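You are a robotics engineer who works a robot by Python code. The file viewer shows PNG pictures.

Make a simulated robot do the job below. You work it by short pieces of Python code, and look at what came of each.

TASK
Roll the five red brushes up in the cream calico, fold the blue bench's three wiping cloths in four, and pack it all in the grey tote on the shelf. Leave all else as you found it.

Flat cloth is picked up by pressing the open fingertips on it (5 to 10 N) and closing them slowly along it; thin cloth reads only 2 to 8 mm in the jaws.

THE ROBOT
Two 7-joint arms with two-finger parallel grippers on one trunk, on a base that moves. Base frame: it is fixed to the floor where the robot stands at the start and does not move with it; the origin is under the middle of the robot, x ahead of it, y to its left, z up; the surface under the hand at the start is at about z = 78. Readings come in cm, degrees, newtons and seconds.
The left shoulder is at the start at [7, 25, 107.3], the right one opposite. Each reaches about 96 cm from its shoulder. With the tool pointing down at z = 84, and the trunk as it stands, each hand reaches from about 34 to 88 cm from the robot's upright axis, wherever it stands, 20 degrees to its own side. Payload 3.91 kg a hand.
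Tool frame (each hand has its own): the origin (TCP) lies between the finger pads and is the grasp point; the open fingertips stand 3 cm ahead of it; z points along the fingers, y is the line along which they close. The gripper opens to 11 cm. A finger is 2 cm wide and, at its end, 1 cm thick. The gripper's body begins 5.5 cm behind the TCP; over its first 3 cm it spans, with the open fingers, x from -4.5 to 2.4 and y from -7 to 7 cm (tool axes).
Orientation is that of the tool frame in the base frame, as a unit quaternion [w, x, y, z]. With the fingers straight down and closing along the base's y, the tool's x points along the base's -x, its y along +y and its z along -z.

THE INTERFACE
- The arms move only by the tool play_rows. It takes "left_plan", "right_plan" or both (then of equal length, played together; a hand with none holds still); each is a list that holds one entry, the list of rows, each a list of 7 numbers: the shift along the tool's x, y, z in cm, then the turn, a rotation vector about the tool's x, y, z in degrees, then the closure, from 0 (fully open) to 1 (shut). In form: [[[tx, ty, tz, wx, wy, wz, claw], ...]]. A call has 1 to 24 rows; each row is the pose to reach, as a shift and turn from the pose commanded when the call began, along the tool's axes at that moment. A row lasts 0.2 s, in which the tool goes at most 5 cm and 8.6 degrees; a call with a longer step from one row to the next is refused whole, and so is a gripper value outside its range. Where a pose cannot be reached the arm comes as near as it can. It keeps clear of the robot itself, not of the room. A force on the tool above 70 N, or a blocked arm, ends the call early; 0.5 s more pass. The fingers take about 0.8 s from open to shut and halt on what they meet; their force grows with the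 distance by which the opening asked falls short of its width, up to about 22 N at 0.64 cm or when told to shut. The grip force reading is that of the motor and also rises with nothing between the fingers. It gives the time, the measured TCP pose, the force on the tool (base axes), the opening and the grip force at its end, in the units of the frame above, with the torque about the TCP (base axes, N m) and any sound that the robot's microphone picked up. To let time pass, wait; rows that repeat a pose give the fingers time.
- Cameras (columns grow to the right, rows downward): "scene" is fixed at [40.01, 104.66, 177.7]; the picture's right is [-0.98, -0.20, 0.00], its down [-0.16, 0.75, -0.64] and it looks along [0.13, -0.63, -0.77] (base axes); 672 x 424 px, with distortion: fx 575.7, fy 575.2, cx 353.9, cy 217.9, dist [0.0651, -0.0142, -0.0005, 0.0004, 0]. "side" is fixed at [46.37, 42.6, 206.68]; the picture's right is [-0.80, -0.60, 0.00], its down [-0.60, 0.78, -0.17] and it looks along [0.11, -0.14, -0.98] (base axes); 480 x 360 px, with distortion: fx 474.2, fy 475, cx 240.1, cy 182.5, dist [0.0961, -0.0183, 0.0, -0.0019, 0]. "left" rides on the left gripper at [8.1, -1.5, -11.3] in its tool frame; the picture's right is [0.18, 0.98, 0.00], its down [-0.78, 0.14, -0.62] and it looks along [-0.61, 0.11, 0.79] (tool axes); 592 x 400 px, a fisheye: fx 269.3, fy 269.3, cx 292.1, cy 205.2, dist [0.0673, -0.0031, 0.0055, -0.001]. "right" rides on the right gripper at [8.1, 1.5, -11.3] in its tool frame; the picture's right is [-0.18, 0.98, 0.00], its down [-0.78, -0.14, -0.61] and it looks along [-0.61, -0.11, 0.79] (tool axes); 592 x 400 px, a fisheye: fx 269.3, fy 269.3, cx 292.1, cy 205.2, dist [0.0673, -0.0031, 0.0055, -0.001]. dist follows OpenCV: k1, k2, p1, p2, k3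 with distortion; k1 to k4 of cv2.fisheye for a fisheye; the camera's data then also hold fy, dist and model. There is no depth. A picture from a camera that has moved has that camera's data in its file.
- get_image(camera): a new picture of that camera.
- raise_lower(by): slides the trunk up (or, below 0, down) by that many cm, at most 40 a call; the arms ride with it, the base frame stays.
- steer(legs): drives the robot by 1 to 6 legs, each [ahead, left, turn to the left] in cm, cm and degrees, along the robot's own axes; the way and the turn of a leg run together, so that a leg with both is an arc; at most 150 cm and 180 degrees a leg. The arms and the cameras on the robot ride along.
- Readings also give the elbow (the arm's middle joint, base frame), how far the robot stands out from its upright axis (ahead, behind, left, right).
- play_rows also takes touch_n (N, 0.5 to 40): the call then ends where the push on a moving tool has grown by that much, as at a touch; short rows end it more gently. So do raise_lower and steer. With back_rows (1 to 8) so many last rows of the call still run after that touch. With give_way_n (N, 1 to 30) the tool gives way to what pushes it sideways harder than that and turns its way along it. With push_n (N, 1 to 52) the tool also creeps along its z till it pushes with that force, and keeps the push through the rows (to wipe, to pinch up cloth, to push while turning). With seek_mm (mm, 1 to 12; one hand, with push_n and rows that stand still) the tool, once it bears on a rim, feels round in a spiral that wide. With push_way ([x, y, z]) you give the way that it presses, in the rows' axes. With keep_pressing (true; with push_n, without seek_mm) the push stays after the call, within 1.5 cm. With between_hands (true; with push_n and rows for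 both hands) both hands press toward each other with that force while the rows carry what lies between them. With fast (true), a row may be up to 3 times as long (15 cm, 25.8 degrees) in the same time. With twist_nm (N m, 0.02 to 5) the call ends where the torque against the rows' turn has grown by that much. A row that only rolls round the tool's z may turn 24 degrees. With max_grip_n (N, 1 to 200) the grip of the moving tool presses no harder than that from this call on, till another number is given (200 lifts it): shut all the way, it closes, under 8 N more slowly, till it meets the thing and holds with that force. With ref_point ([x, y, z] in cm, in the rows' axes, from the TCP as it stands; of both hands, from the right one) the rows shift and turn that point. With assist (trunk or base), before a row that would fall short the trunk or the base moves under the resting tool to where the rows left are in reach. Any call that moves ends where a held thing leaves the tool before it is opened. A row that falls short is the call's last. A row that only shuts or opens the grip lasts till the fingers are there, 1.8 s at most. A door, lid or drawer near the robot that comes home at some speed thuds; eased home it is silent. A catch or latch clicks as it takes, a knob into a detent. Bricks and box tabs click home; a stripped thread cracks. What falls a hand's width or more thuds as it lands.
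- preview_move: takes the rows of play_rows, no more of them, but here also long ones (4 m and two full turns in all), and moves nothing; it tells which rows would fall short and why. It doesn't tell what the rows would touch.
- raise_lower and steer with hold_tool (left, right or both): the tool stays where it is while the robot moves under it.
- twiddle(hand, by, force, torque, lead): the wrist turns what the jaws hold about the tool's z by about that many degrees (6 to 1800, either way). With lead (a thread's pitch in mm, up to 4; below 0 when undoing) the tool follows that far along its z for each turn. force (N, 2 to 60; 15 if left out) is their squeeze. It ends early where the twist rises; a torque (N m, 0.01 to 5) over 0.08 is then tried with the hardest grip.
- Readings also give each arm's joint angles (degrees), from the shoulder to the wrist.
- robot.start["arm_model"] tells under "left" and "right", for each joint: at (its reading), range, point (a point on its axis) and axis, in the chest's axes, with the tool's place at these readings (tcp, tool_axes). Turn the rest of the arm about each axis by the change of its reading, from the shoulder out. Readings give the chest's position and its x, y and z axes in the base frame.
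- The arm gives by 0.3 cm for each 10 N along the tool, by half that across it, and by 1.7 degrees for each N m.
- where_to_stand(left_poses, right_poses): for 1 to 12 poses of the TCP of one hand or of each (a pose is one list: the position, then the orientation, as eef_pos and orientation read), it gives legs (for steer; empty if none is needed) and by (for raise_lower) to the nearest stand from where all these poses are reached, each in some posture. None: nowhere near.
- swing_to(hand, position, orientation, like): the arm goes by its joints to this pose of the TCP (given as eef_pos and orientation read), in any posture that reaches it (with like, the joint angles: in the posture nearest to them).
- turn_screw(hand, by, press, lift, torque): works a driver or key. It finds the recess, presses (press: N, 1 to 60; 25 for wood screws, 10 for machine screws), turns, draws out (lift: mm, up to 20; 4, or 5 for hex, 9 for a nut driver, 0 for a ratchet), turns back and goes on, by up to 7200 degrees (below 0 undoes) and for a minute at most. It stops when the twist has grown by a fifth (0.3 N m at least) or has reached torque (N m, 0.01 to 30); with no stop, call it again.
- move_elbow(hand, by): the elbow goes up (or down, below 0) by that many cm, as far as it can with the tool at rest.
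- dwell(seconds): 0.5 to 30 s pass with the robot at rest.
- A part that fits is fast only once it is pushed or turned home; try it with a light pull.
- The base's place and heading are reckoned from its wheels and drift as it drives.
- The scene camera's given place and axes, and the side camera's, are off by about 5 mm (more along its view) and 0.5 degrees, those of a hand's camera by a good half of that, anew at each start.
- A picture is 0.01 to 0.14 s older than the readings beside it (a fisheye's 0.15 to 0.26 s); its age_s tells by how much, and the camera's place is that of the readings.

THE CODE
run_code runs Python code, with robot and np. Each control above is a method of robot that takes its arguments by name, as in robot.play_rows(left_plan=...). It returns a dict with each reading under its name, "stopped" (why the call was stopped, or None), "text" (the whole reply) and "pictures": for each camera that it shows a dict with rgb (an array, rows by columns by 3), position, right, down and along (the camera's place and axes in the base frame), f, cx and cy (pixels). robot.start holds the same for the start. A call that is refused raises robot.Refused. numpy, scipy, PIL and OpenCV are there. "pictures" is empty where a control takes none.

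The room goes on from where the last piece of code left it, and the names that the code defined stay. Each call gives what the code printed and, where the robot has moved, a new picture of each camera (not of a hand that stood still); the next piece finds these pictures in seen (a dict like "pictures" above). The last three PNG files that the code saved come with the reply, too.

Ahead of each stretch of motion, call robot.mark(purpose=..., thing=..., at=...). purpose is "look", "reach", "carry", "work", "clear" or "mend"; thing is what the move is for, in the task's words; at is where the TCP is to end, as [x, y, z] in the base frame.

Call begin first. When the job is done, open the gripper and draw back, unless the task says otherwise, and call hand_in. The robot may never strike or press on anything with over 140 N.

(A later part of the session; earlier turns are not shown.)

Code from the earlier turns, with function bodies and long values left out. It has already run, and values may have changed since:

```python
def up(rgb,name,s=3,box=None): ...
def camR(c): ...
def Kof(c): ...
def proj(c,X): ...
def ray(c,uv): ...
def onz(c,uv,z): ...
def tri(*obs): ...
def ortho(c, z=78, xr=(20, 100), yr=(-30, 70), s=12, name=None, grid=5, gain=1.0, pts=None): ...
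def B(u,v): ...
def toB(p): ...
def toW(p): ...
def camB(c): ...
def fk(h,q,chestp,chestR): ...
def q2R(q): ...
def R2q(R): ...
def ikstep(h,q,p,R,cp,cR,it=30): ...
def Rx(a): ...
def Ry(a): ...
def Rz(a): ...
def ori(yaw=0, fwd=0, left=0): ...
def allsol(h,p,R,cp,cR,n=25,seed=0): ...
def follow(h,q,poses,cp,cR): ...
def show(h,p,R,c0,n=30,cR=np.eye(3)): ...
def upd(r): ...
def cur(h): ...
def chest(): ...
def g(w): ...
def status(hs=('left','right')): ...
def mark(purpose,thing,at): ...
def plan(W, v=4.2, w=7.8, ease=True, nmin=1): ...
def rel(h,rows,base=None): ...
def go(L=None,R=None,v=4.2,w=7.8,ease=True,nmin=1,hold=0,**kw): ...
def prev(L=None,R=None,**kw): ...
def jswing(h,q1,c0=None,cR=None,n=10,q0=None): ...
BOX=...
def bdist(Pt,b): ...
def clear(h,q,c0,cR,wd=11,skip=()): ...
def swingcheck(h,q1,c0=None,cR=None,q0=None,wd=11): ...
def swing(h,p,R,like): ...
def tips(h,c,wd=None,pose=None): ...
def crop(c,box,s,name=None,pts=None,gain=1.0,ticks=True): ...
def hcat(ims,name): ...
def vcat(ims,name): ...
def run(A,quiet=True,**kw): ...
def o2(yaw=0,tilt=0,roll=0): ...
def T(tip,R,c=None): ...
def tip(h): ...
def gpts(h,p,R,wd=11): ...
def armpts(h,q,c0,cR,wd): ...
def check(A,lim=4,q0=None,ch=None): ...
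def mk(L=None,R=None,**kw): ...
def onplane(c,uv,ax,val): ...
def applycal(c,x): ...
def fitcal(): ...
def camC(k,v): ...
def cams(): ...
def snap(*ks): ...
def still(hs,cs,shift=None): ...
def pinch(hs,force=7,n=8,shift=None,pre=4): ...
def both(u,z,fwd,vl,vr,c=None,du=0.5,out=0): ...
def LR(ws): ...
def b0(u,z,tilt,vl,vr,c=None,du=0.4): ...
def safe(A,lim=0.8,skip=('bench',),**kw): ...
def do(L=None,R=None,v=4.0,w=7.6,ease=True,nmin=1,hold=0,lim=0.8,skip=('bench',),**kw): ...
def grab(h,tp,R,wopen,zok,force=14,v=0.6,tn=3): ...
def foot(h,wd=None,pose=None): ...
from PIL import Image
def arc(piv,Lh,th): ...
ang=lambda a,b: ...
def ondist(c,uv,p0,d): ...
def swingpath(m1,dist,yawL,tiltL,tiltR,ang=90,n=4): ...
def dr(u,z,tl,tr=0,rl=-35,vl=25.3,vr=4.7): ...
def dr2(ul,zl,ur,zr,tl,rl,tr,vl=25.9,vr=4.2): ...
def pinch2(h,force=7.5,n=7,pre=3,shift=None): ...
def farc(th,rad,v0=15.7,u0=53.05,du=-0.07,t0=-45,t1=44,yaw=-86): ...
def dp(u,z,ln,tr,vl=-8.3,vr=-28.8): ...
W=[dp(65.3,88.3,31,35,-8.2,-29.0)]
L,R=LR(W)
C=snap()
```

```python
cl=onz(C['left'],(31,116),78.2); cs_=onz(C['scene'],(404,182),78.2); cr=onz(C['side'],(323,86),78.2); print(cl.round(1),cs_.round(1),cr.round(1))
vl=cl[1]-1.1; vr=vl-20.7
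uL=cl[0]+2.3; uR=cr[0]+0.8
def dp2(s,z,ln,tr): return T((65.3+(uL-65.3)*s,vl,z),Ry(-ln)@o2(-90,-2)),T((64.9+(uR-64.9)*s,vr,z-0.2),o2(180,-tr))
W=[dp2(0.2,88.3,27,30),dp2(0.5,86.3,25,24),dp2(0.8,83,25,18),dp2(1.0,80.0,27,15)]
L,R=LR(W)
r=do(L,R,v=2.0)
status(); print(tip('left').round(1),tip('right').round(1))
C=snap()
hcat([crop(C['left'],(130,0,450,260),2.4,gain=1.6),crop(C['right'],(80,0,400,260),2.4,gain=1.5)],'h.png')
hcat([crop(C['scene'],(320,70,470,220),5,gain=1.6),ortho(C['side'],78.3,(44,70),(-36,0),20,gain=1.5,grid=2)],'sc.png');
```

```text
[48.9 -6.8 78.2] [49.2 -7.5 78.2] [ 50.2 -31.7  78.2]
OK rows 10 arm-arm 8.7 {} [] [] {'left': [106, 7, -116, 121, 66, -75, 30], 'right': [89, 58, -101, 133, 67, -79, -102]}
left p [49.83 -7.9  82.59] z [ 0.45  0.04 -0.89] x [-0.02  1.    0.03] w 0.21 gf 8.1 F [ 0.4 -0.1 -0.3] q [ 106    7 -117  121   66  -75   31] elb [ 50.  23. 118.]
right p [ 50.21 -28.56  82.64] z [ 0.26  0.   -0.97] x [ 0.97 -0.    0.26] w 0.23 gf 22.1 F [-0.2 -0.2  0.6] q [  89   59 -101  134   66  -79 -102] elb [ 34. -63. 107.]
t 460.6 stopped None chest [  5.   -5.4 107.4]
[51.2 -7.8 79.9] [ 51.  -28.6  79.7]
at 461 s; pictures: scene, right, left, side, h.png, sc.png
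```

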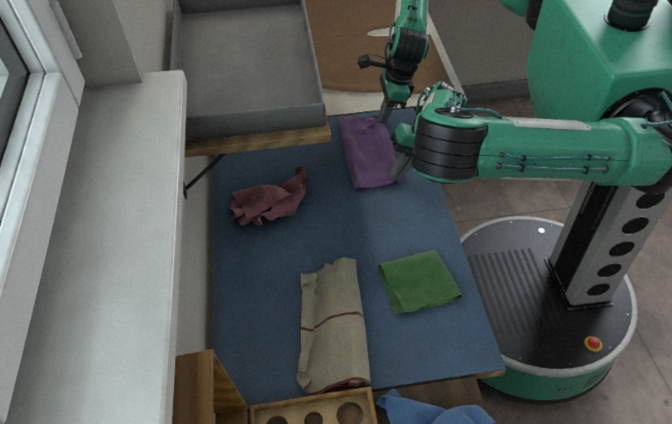

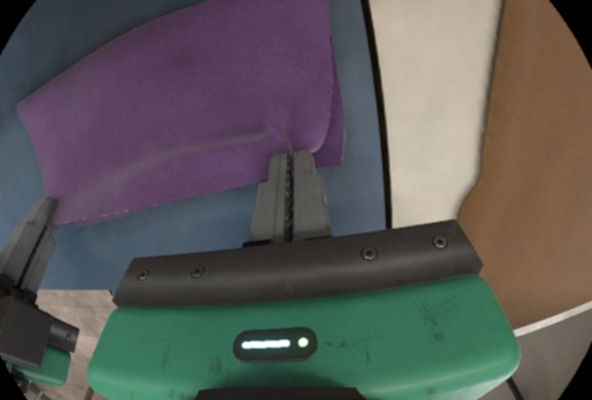

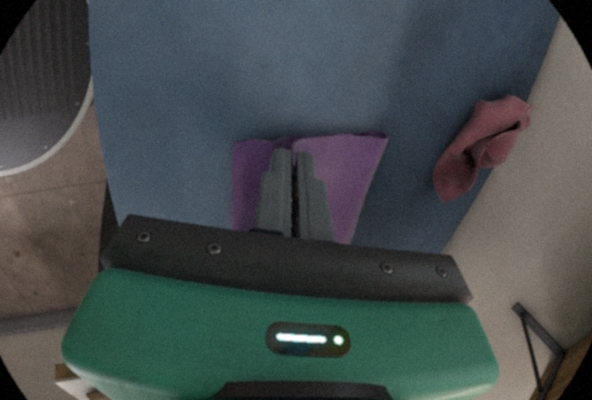

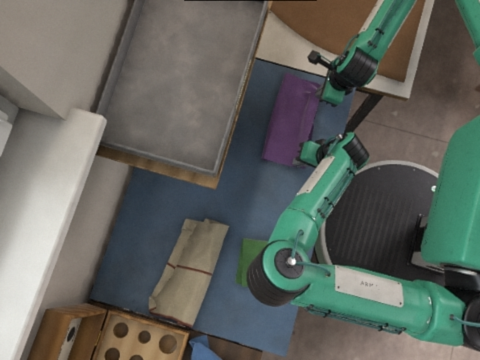

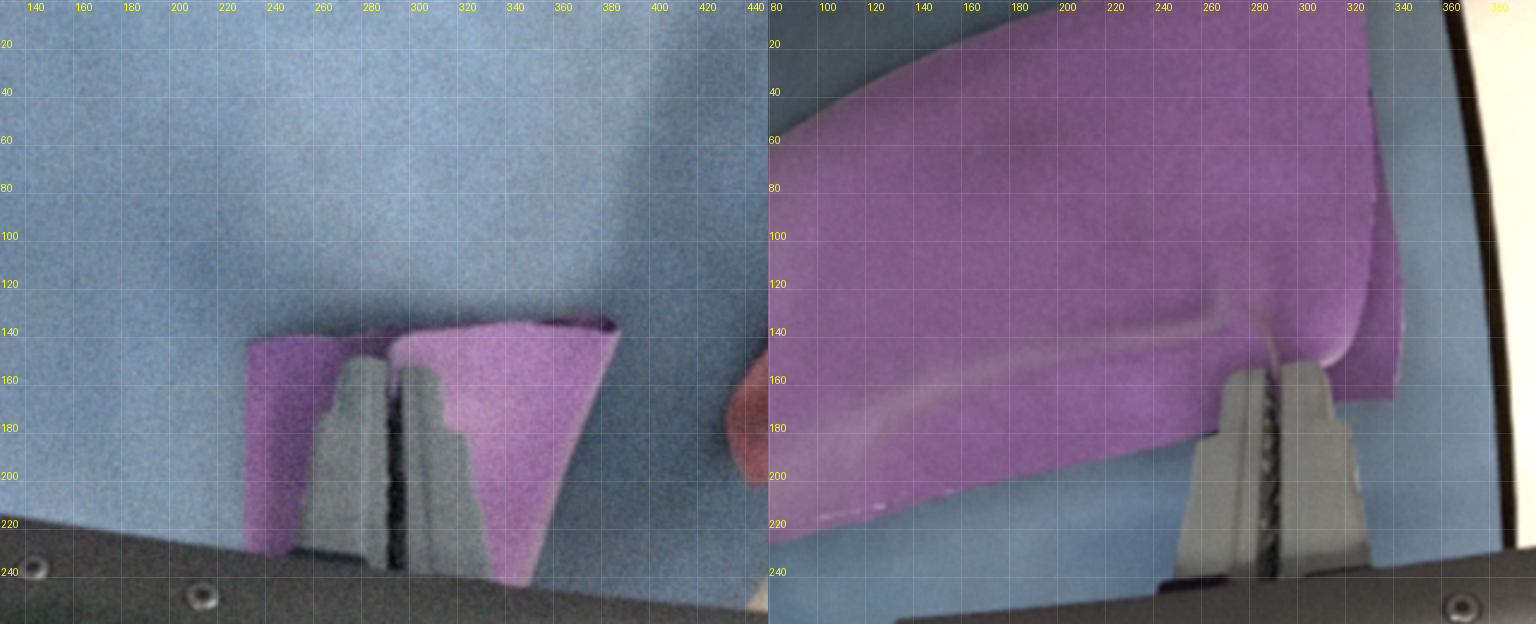

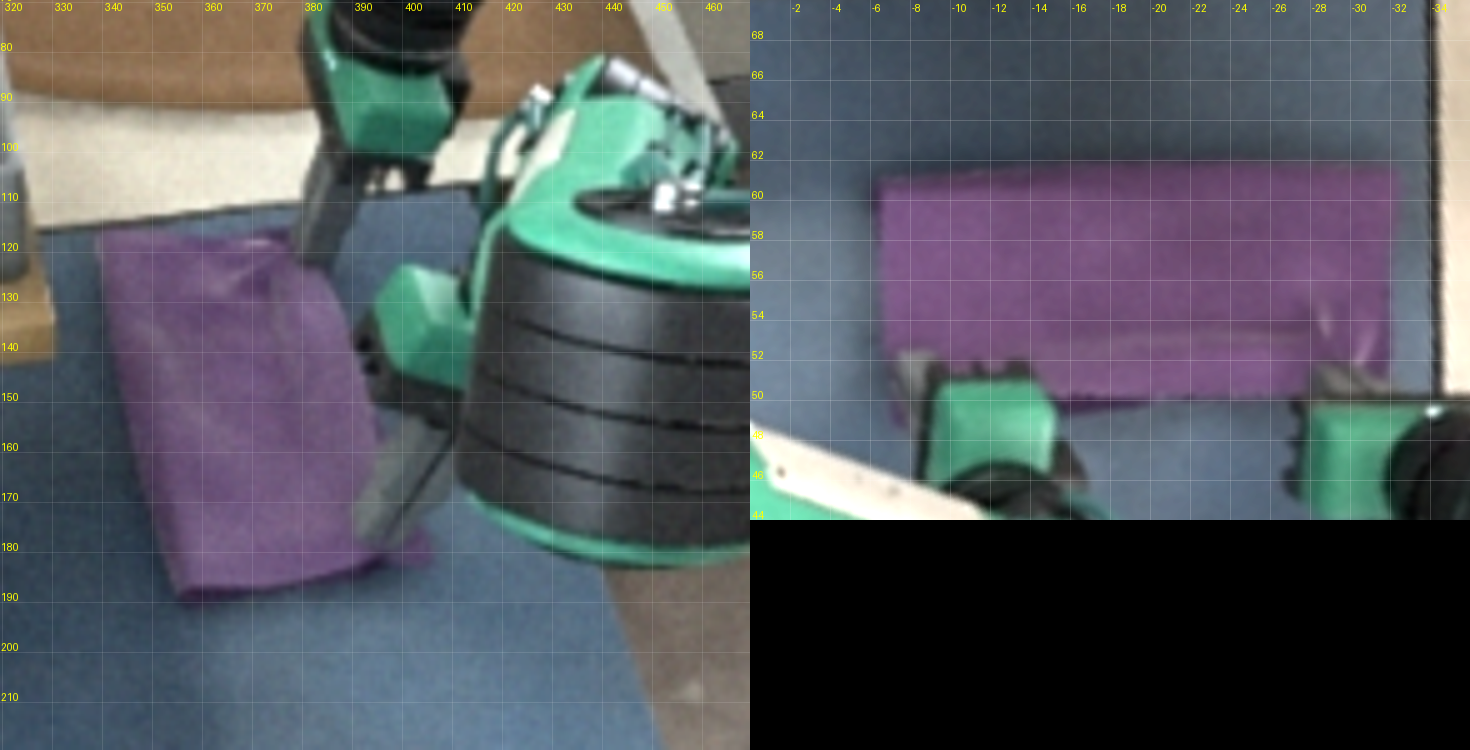

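```python
mark('clear','purple wiping cloth',(50,-18,86))
r=go([(None,None,g(1.8))],[(None,None,g(2.6))],ease=False)
Lw=[T((49.6,-7.6,82.8),Ry(-25)@o2(-90,0)),T((49,0,89),Ry(-10)@o2(-90,30),g(2.8)),T((50,9,94),o2(-88,60)),T((50,14,96),o2(-88,66))]
Rw=[T((50.5,-28.6,82.3),o2(180,-13),g(3.0)),T((52.5,-23,84),o2(180,-8),g(4.0)),T((55,-13,83.5),o2(181,-2)),T((55.3,-9.8,81),o2(182,0))]
A=mk(Lw,Rw,v=3.5,w=7.8)
if safe(A):
    mark('reach','purple wiping cloth',(55.3,-9.8,84))
    r=run(A); status()
    C=snap()
    crop(C['right'],(130,20,450,260),3,'h.png',gain=1.6,pts=proj(C['right'],foot('right')-[0,0,2.5]))
    hcat([crop(C['scene'],(320,70,470,220),5,gain=1.6),ortho(C['side'],78.3,(44,70),(-36,0),20,gain=1.5,grid=2)],'sc.png');
```

```text
OK rows 12 arm-arm 9.9 {} [] [] {'left': [85, 79, -89, 123, 147, -48, -70], 'right': [90, 25, -96, 108, 88, -84, -99]}
left p [49.82 16.68 97.24] z [ 0.04 -0.91 -0.41] x [-0.01  0.41 -0.91] w 2.79 gf 0.1 F [-0.2  0.3  0.1] q [ 85  79 -88 124 146 -47 -69] elb [ 21.  59. 107.]
right p [55.27 -9.73 83.93] z [-0.   -0.01 -1.  ] x [ 1.    0.04 -0.  ] w 4.03 gf 0.1 F [0.1 0.1 0.3] q [ 90  26 -96 109  88 -84 -99] elb [ 48. -46. 107.]
t 464.8 stopped None chest [  5.1  -5.1 107.5]
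at 465 s; pictures: scene, right, left, side, h.png, sc.png
```

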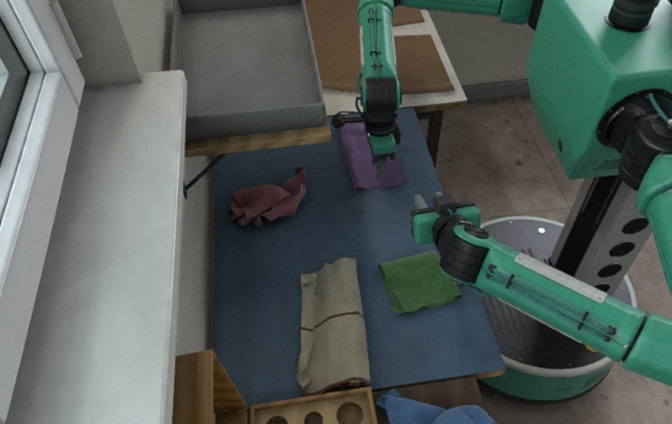

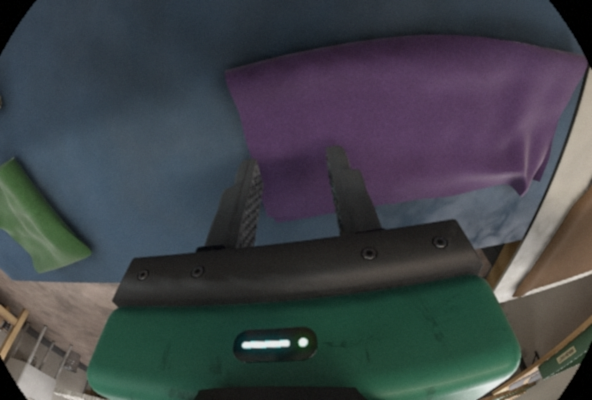

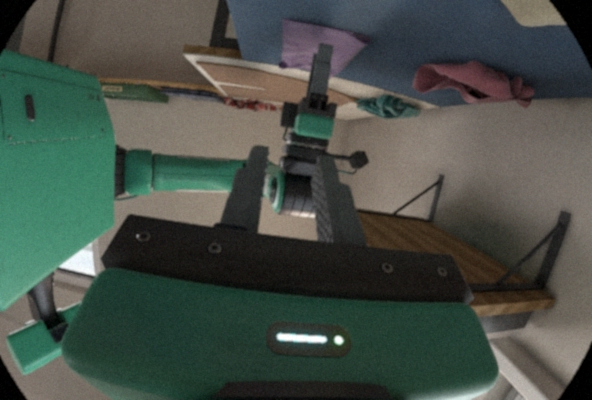

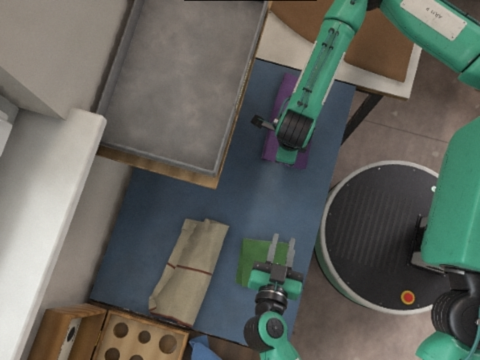

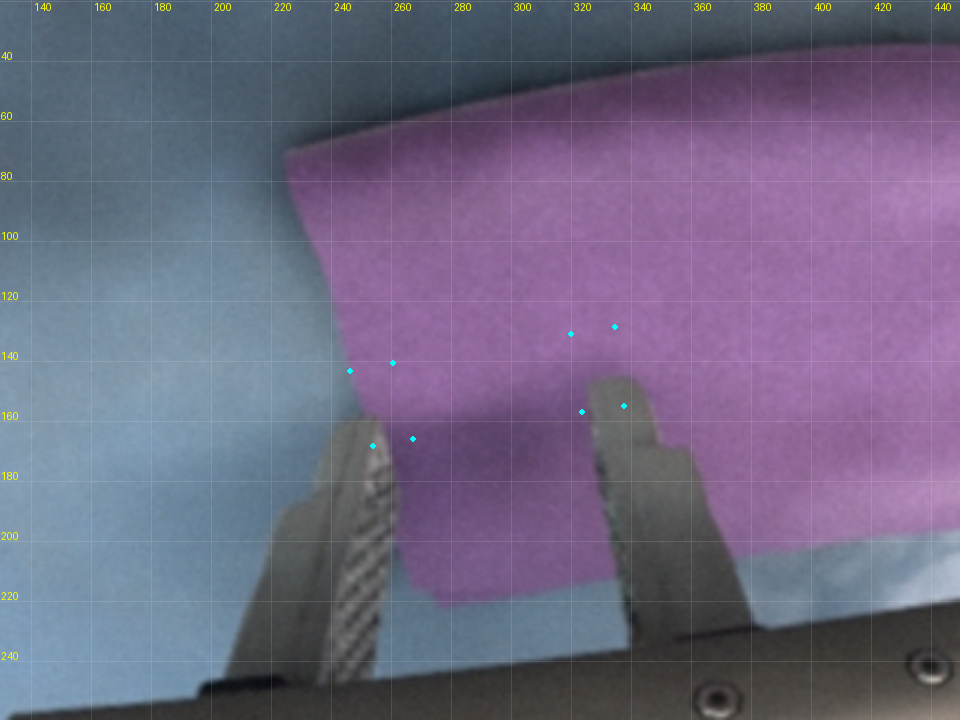

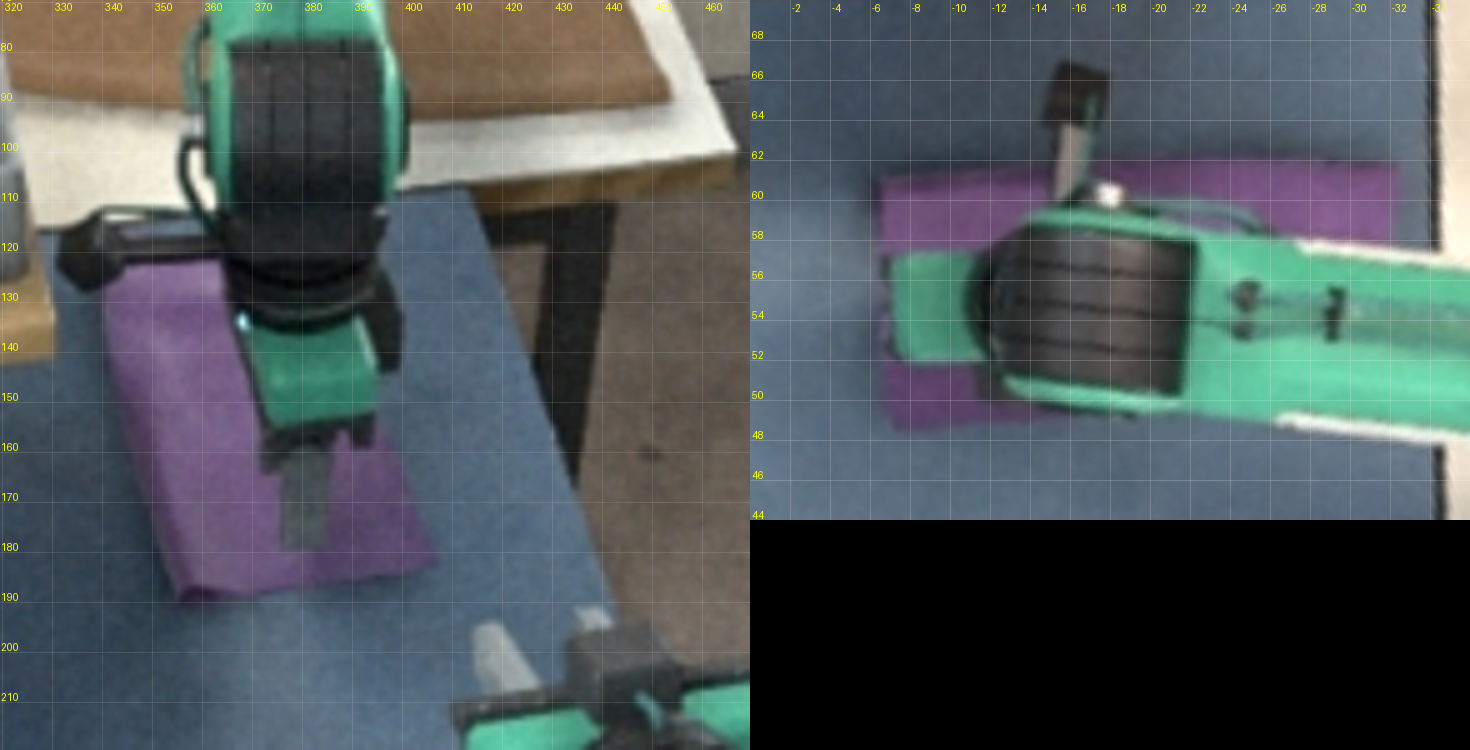

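```python
RF=o2(182,0)
r=go(None,[T((55.2,-9.85,78.9),RF)],v=1.0,touch_n=3,ease=False); print(tip('right').round(2),r['stopped'])
mark('work','fold the purple wiping cloth',(55.2,-9.85,81.4))
r=pinch2('right',n=7); status(['right']); print(tip('right').round(2))
C=snap()
crop(C['right'],(130,20,592,260),2.6,'h.png',gain=1.6)
hcat([crop(C['scene'],(320,90,440,210),6,gain=1.6),crop(C['left'],(260,0,400,100),5,gain=1.8)],'sc.png');
```

```text
[55.23 -9.86 78.94] None
right p [55.26 -9.76 81.4 ] z [ 0.  0. -1.] x [1.   0.03 0.  ] w 0.92 gf 21.9 F [-0.3  1.3  5.9] q [ 87  26 -97 108  85 -82 -99] elb [ 48. -46. 105.]
t 469.6 stopped None chest [  5.   -5.1 107.5]
[55.26 -9.74 78.4 ]
at 470 s; pictures: scene, right, side, h.png, sc.png
```

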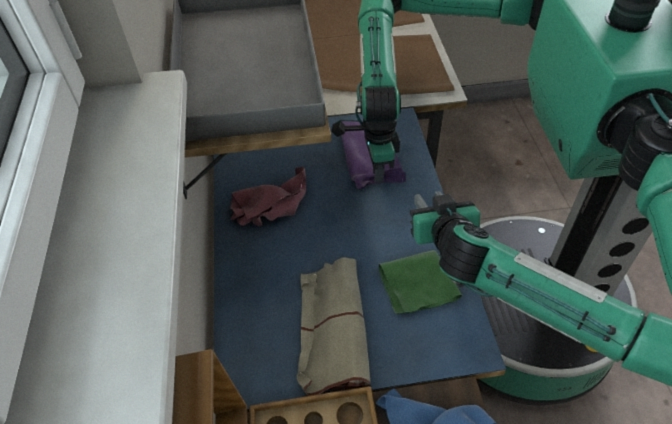

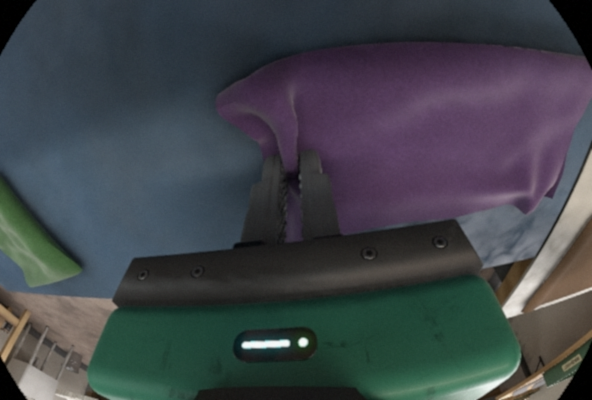

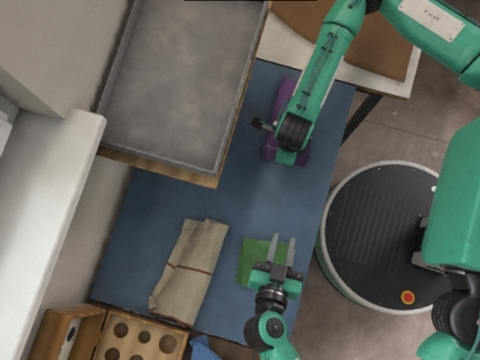

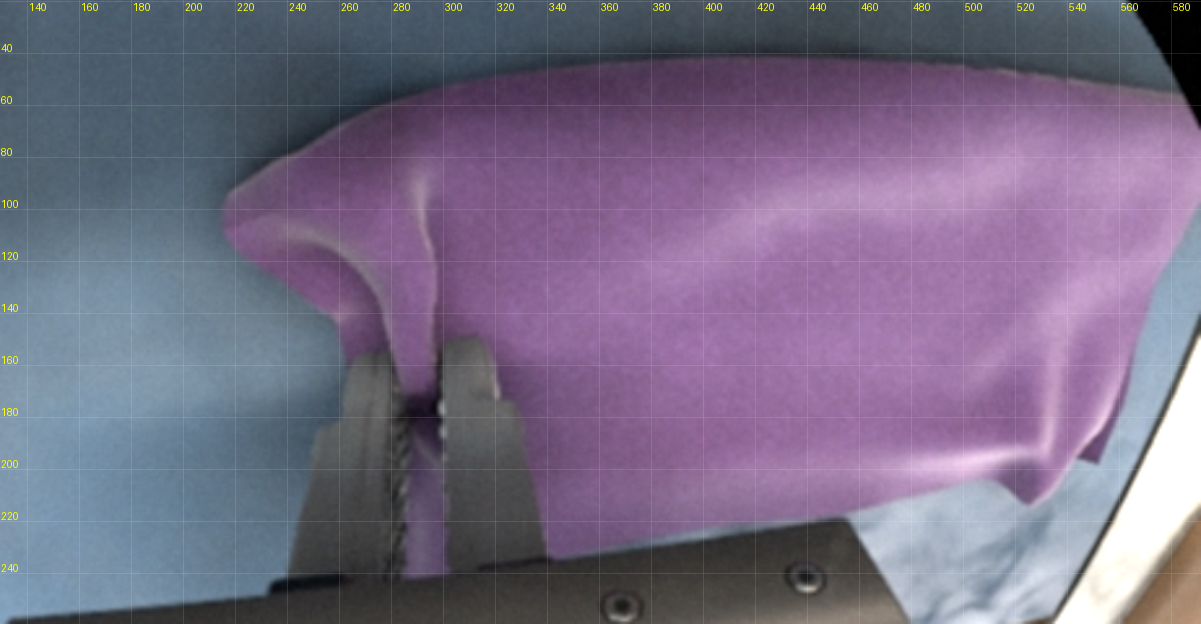

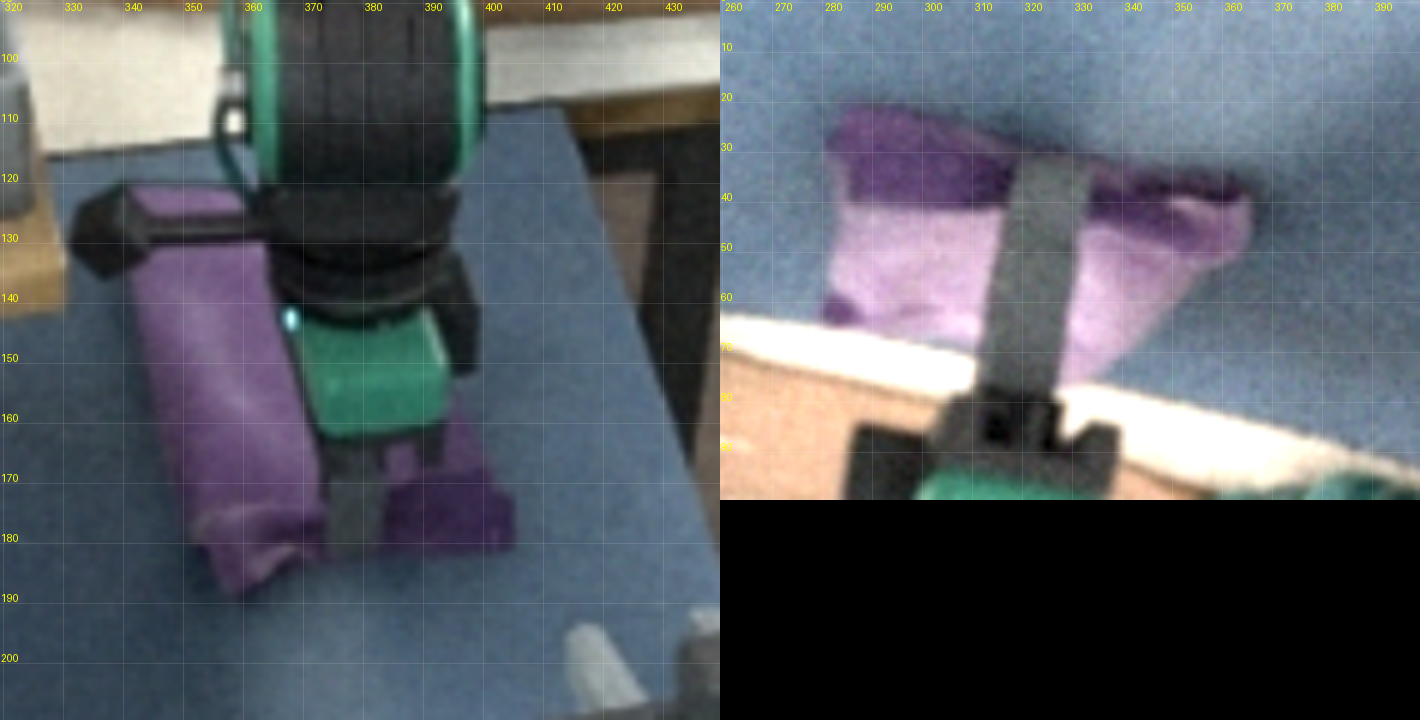

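```python
e1=onz(C['right'],(553,197),78.4); print(e1.round(1),onz(C['scene'],(340,121),78.5).round(1))
def rarc(th,rad,v0=-18.1,u0=55.2,u1=56.0,r1=62):
    v=v0+rad*np.cos(np.radians(th)); z=78.8+rad*np.sin(np.radians(th)); s=th/160
    return T((u0+(u1-u0)*s,v,z),Rx(r1*min(1,s*1.1))@o2(182,0))
r=do(None,[rarc(20,8.2),rarc(50,7.9),rarc(85,7.6),rarc(120,7.4),rarc(155,7.3)],v=2.0)
status(['right']); print(tip('right').round(1))
C=snap()
crop(C['right'],(130,20,450,260),3,'h.png',gain=1.6)
hcat([crop(C['scene'],(320,80,430,180),7,gain=1.8),ortho(C['side'],78.3,(44,68),(-36,-12),28,gain=1.6,grid=2)],'sc.png');
```

```text
[ 49.9 -31.9  78.4] [ 61.5 -31.4  78.5]
OK rows 13 arm-arm 18.8 {('right', 'white'): (1.9, 12, 12)} [] [] {'right': [54, 66, -68, 107, 133, -52, -168]}
right p [ 56.04 -27.39  82.88] z [-0.    0.88 -0.47] x [1.   0.02 0.03] w 0.92 gf 22.7 F [-1.3 -1.2  2.6] q [  55   66  -71  107  133  -51 -169] elb [ 27. -66.  98.]
t 473.4 stopped None chest [  5.   -5.2 107.7]
[ 56.  -24.7  81.5]
at 473 s; pictures: scene, right, side, h.png, sc.png
```

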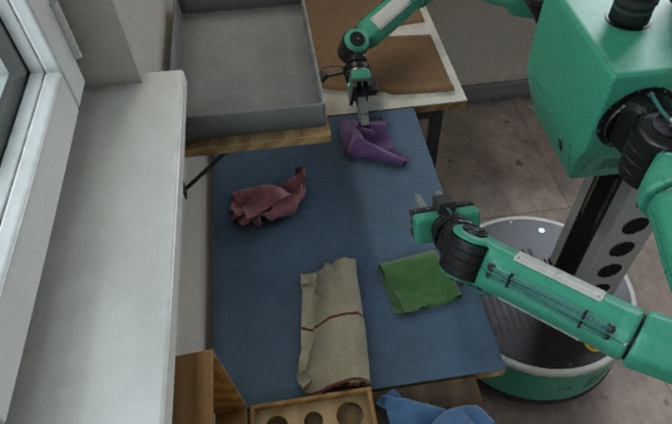

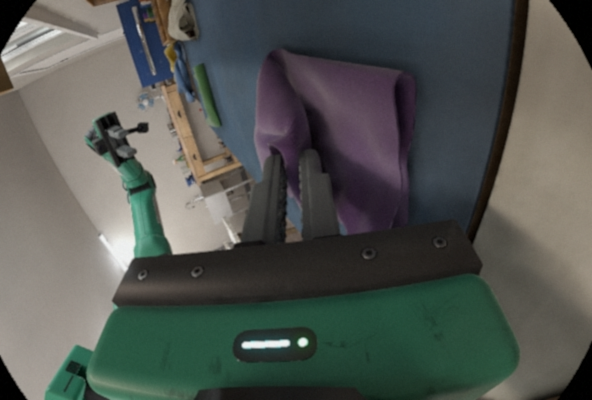

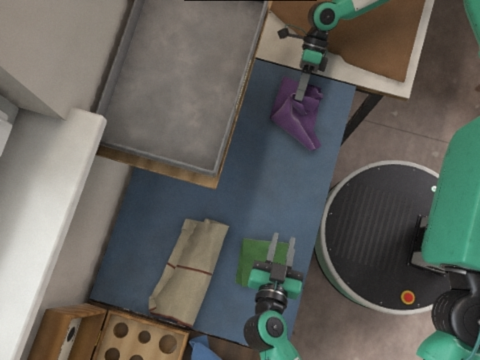

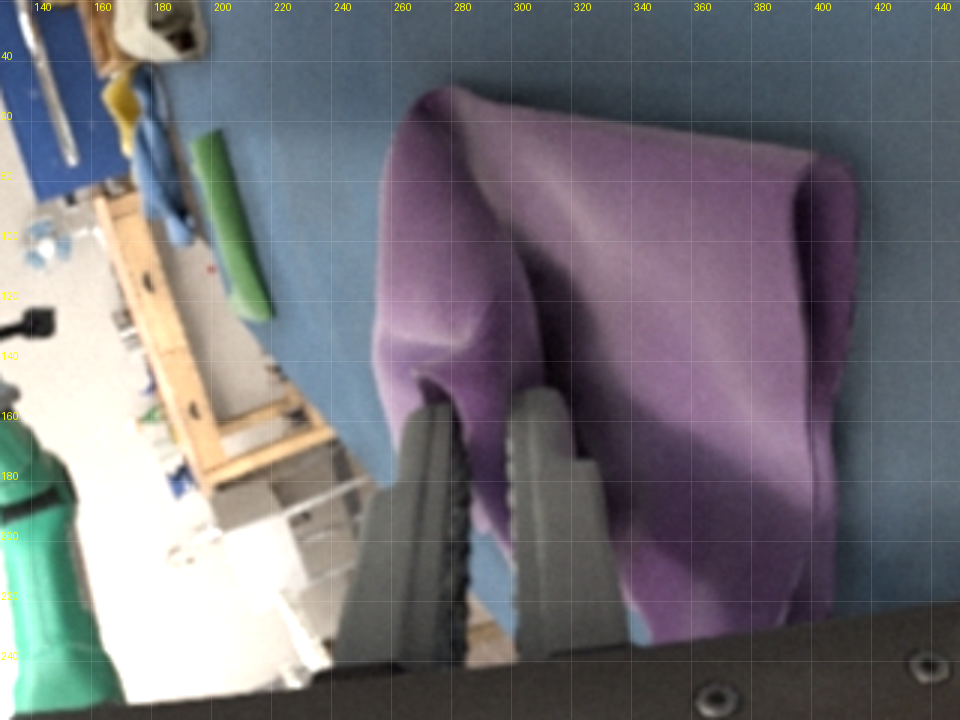

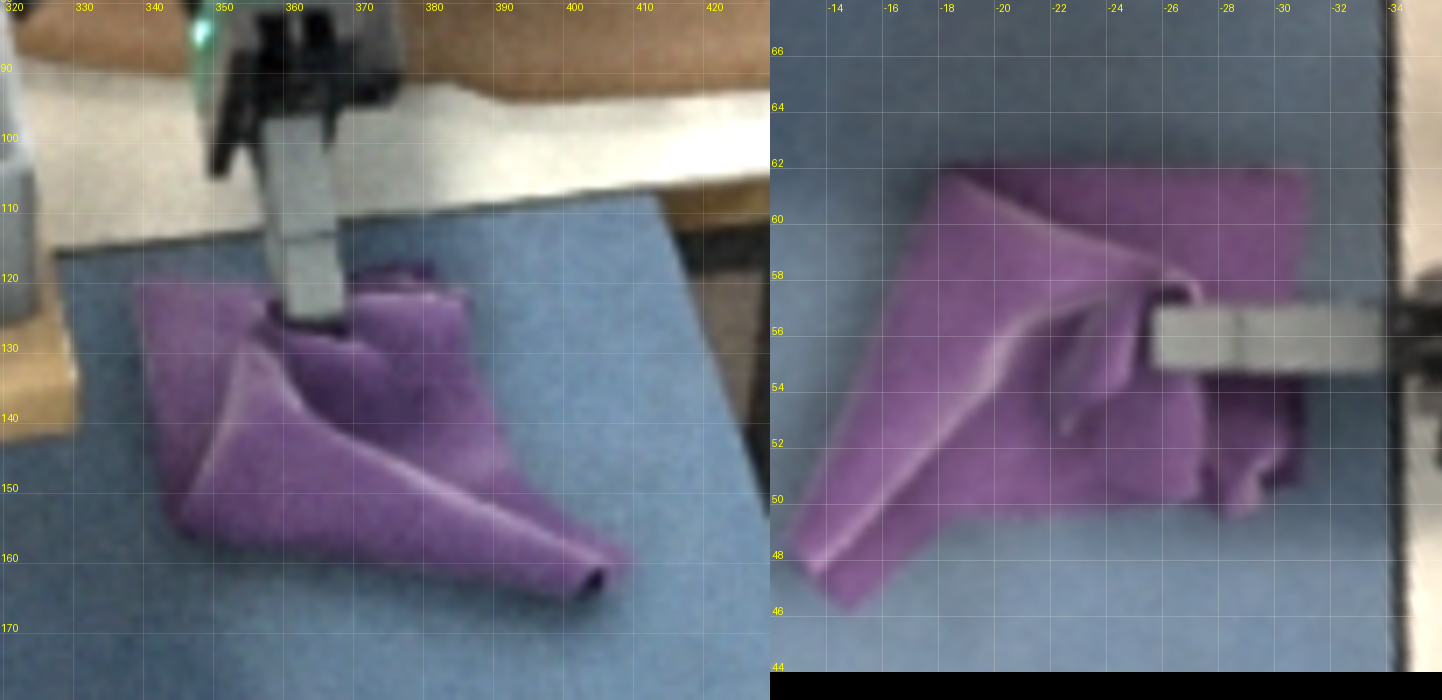

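```python
mark('mend','purple wiping cloth',(55.2,-9,82.5))
r=do(None,[rarc(120,7.4),rarc(85,7.4),rarc(50,7.8),rarc(22,8.6),T((55.2,-8.8,79.7),o2(182,0))],v=2.2)
status(['right']); print(tip('right').round(1))
C=snap()
crop(C['right'],(130,20,592,260),2.6,'h.png',gain=1.6)
hcat([crop(C['scene'],(320,90,440,210),6,gain=1.6),crop(C['left'],(260,0,400,100),5,gain=1.8)],'sc.png');
```

```text
OK rows 12 arm-arm 16.9 {('right', 'white'): (2.9, 0, 12)} [] [] {'right': [95, 23, -105, 107, 91, -76, -99]}
right p [55.12 -8.85 82.83] z [ 0.  0. -1.] x [1.   0.04 0.  ] w 0.9 gf 21.9 F [-0.1 -0.4  0.2] q [ 87  25 -95 108  85 -85 -98] elb [ 49. -45. 105.]
t 476.4 stopped None chest [  5.   -5.1 107.5]
[55.1 -8.8 79.8]
at 476 s; pictures: scene, right, side, h.png, sc.png
```

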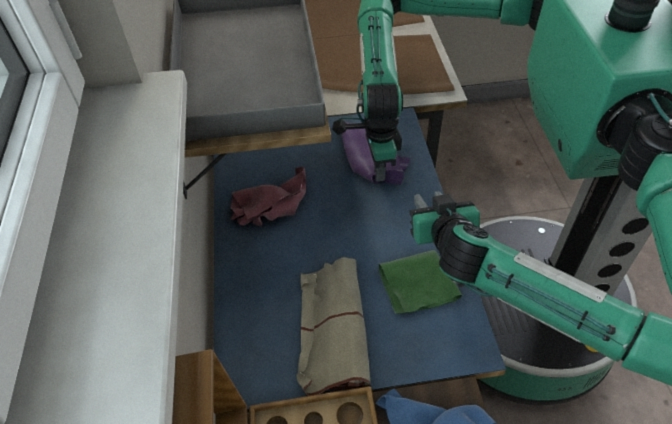

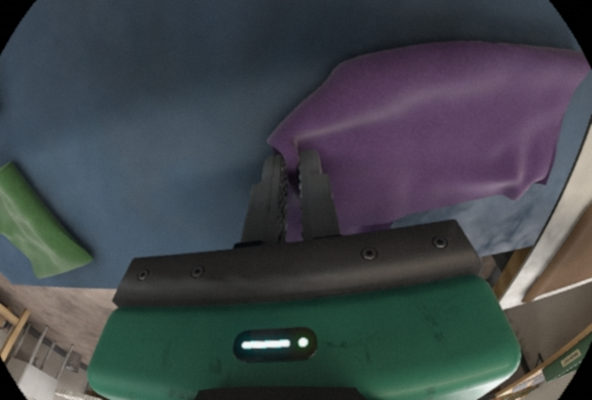

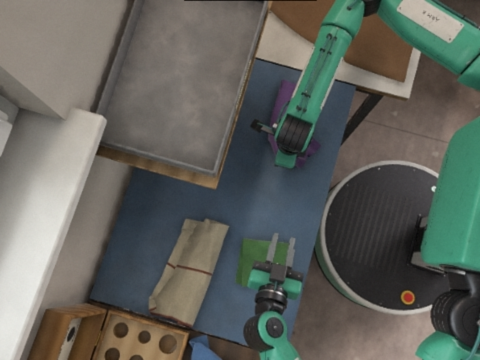

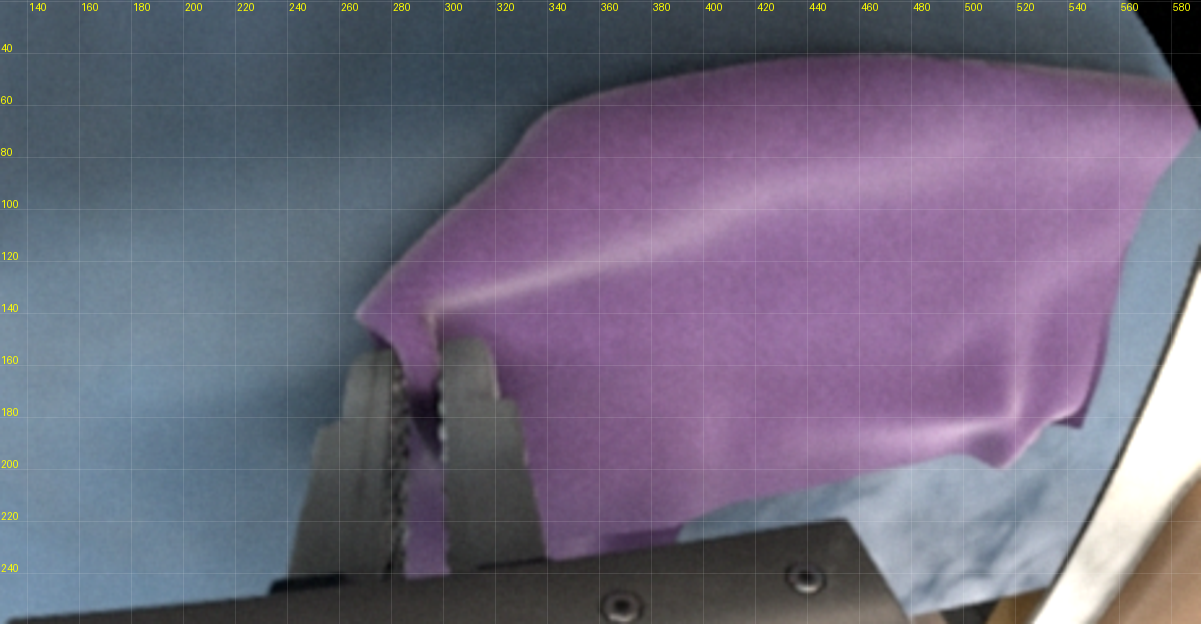

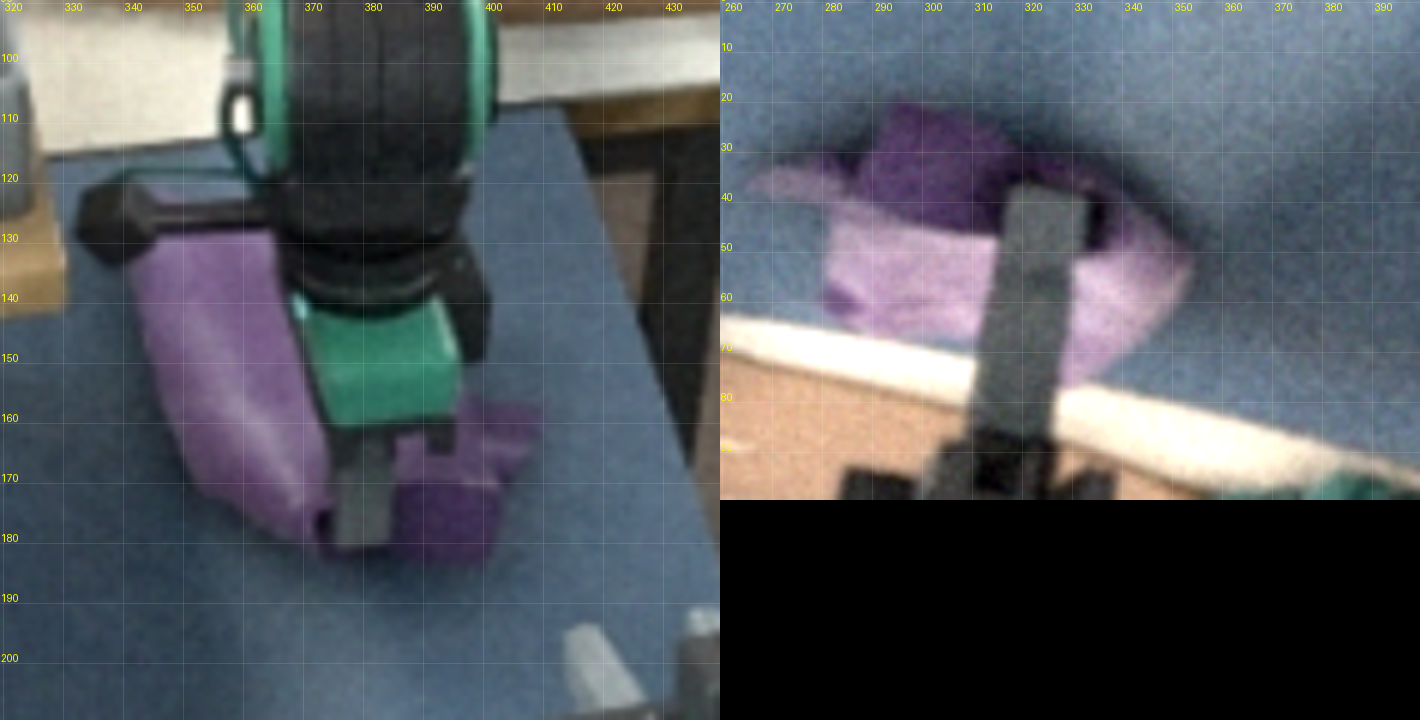

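```python
import inspect
print(BOX)
status()
```

```text
{'bench': ((40.7, -33.5, 74), (94, 42.5, 78)), 'shelf': ((66.8, -36, 109.4), (95, 10.4, 112)), 'tote': ((67.4, -31, 112), (95, 8.6, 116.6)), 'wall': ((94, -200, 0), (120, 200, 300)), 'sill': ((88.4, 5.2, 119), (120, 120, 123.5)), 'brown': ((46, 46.5, 70), (95, 110, 82.5)), 'lid': ((85, 46.5, 78), (95, 84, 106)), 'white': ((26, -130, 72), (95, -33.6, 79)), 'brL0': ((88, 3, 97), (95, 9, 110)), 'brR0': ((88, -33, 97), (95, -25, 110)), 'brL1': ((83, 3, 102), (95, 9, 110)), 'brR1': ((83, -33, 102), (95, -25, 110)), 'brL2': ((78, 3, 106), (95, 9, 110)), 'brR2': ((78, -33, 106), (95, -25, 110))}
left p [49.88 16.65 97.28] z [ 0.03 -0.91 -0.41] x [-0.01  0.41 -0.91] w 2.79 gf 0.0 F [ 1.   0.7 -0.1] q [ 87  79 -90 124 146 -47 -70] elb [ 21.  59. 107.]
right p [55.12 -8.85 82.83] z [ 0.  0. -1.] x [1.   0.04 0.  ] w 0.9 gf 21.9 F [-0.1 -0.4  0.2] q [ 87  25 -95 108  85 -85 -98] elb [ 49. -45. 105.]
t 476.4 stopped None chest [  5.   -5.1 107.5]
at 476 s; pictures: none, as the robot has not moved
```

```python
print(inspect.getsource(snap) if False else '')
S=snap('scene','side','left','right')
print(type(S), S.keys() if hasattr(S,'keys') else len(S))
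```

```text
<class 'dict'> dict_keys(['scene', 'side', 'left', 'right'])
at 476 s; pictures: none, as the robot has not moved
```

```python
a=ortho(S['scene'],78.5,(40,75),(-36,5),18,None,5,1.2)
b=ortho(S['side'],78.5,(40,75),(-36,5),18,None,5,1.2)
hcat([a,b],'o.png')
hcat([Image.fromarray(np.asarray(S['left']['rgb']).astype(np.uint8)).resize((888,600)),Image.fromarray(np.asarray(S['right']['rgb']).astype(np.uint8)).resize((888,600))],'h.png')
hcat([Image.fromarray(np.asarray(S['scene']['rgb']).astype(np.uint8)).resize((1008,636)),Image.fromarray(np.asarray(S['side']['rgb']).astype(np.uint8)).resize((848,636))],'f.png')
```

```text
at 476 s; pictures: o.png, h.png, f.png
```

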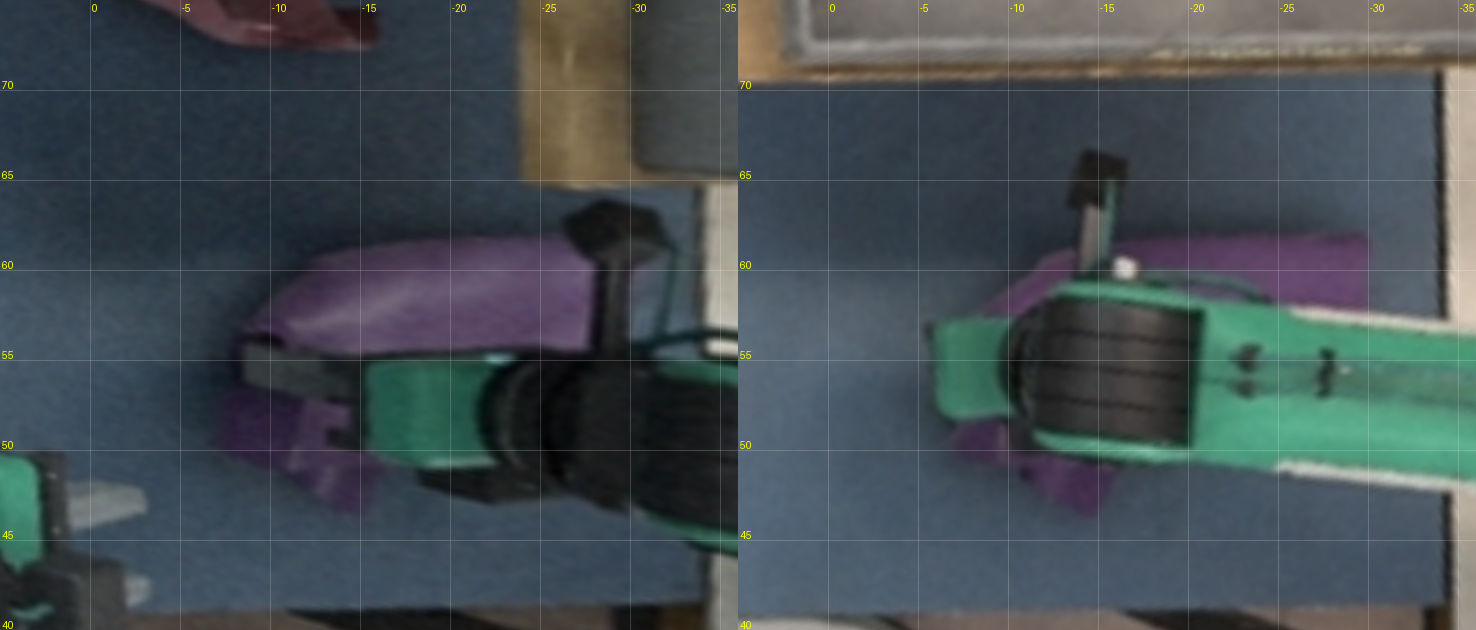

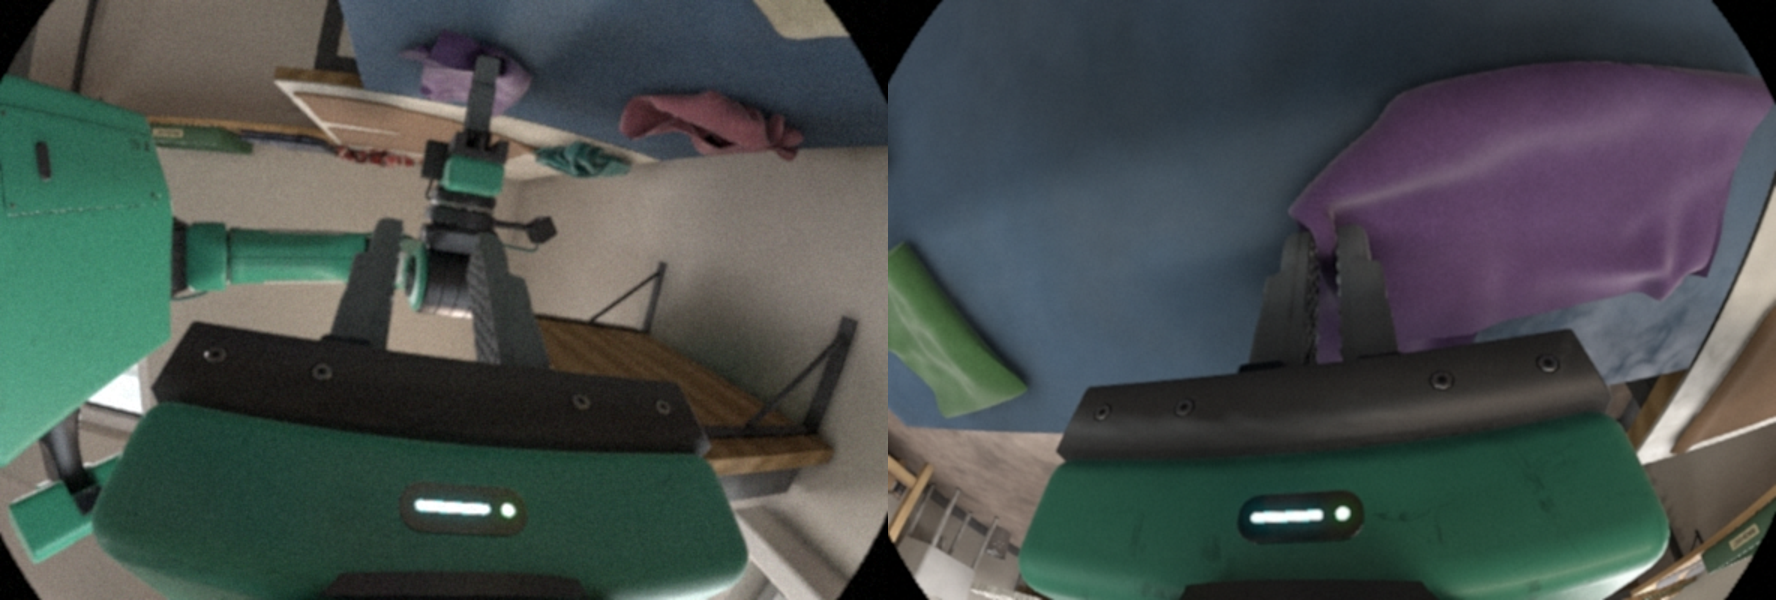

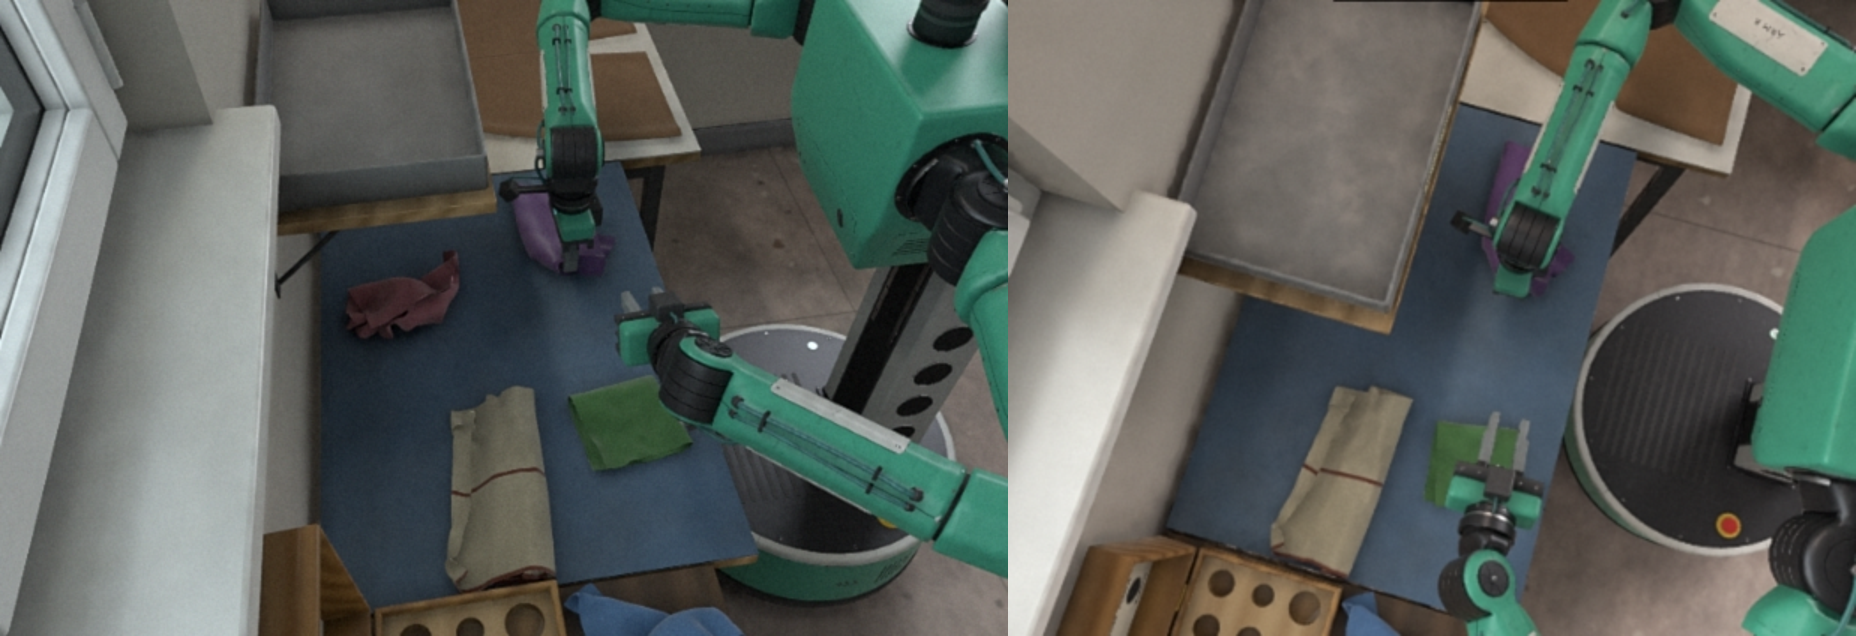

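```python
a=crop(S['scene'],(330,115,420,195),10,None,gain=1.5)
b=crop(S['left'],(260,10,370,90),10,None,gain=1.6)
hcat([a,b],'o.png')
c=crop(S['right'],(240,30,592,260),4,'r.png',gain=1.5)
d=ortho(S['right'],78.5,(42,68),(-36,0),30,'d.png',2,1.5)
```

```text
at 476 s; pictures: o.png, r.png, d.png
```

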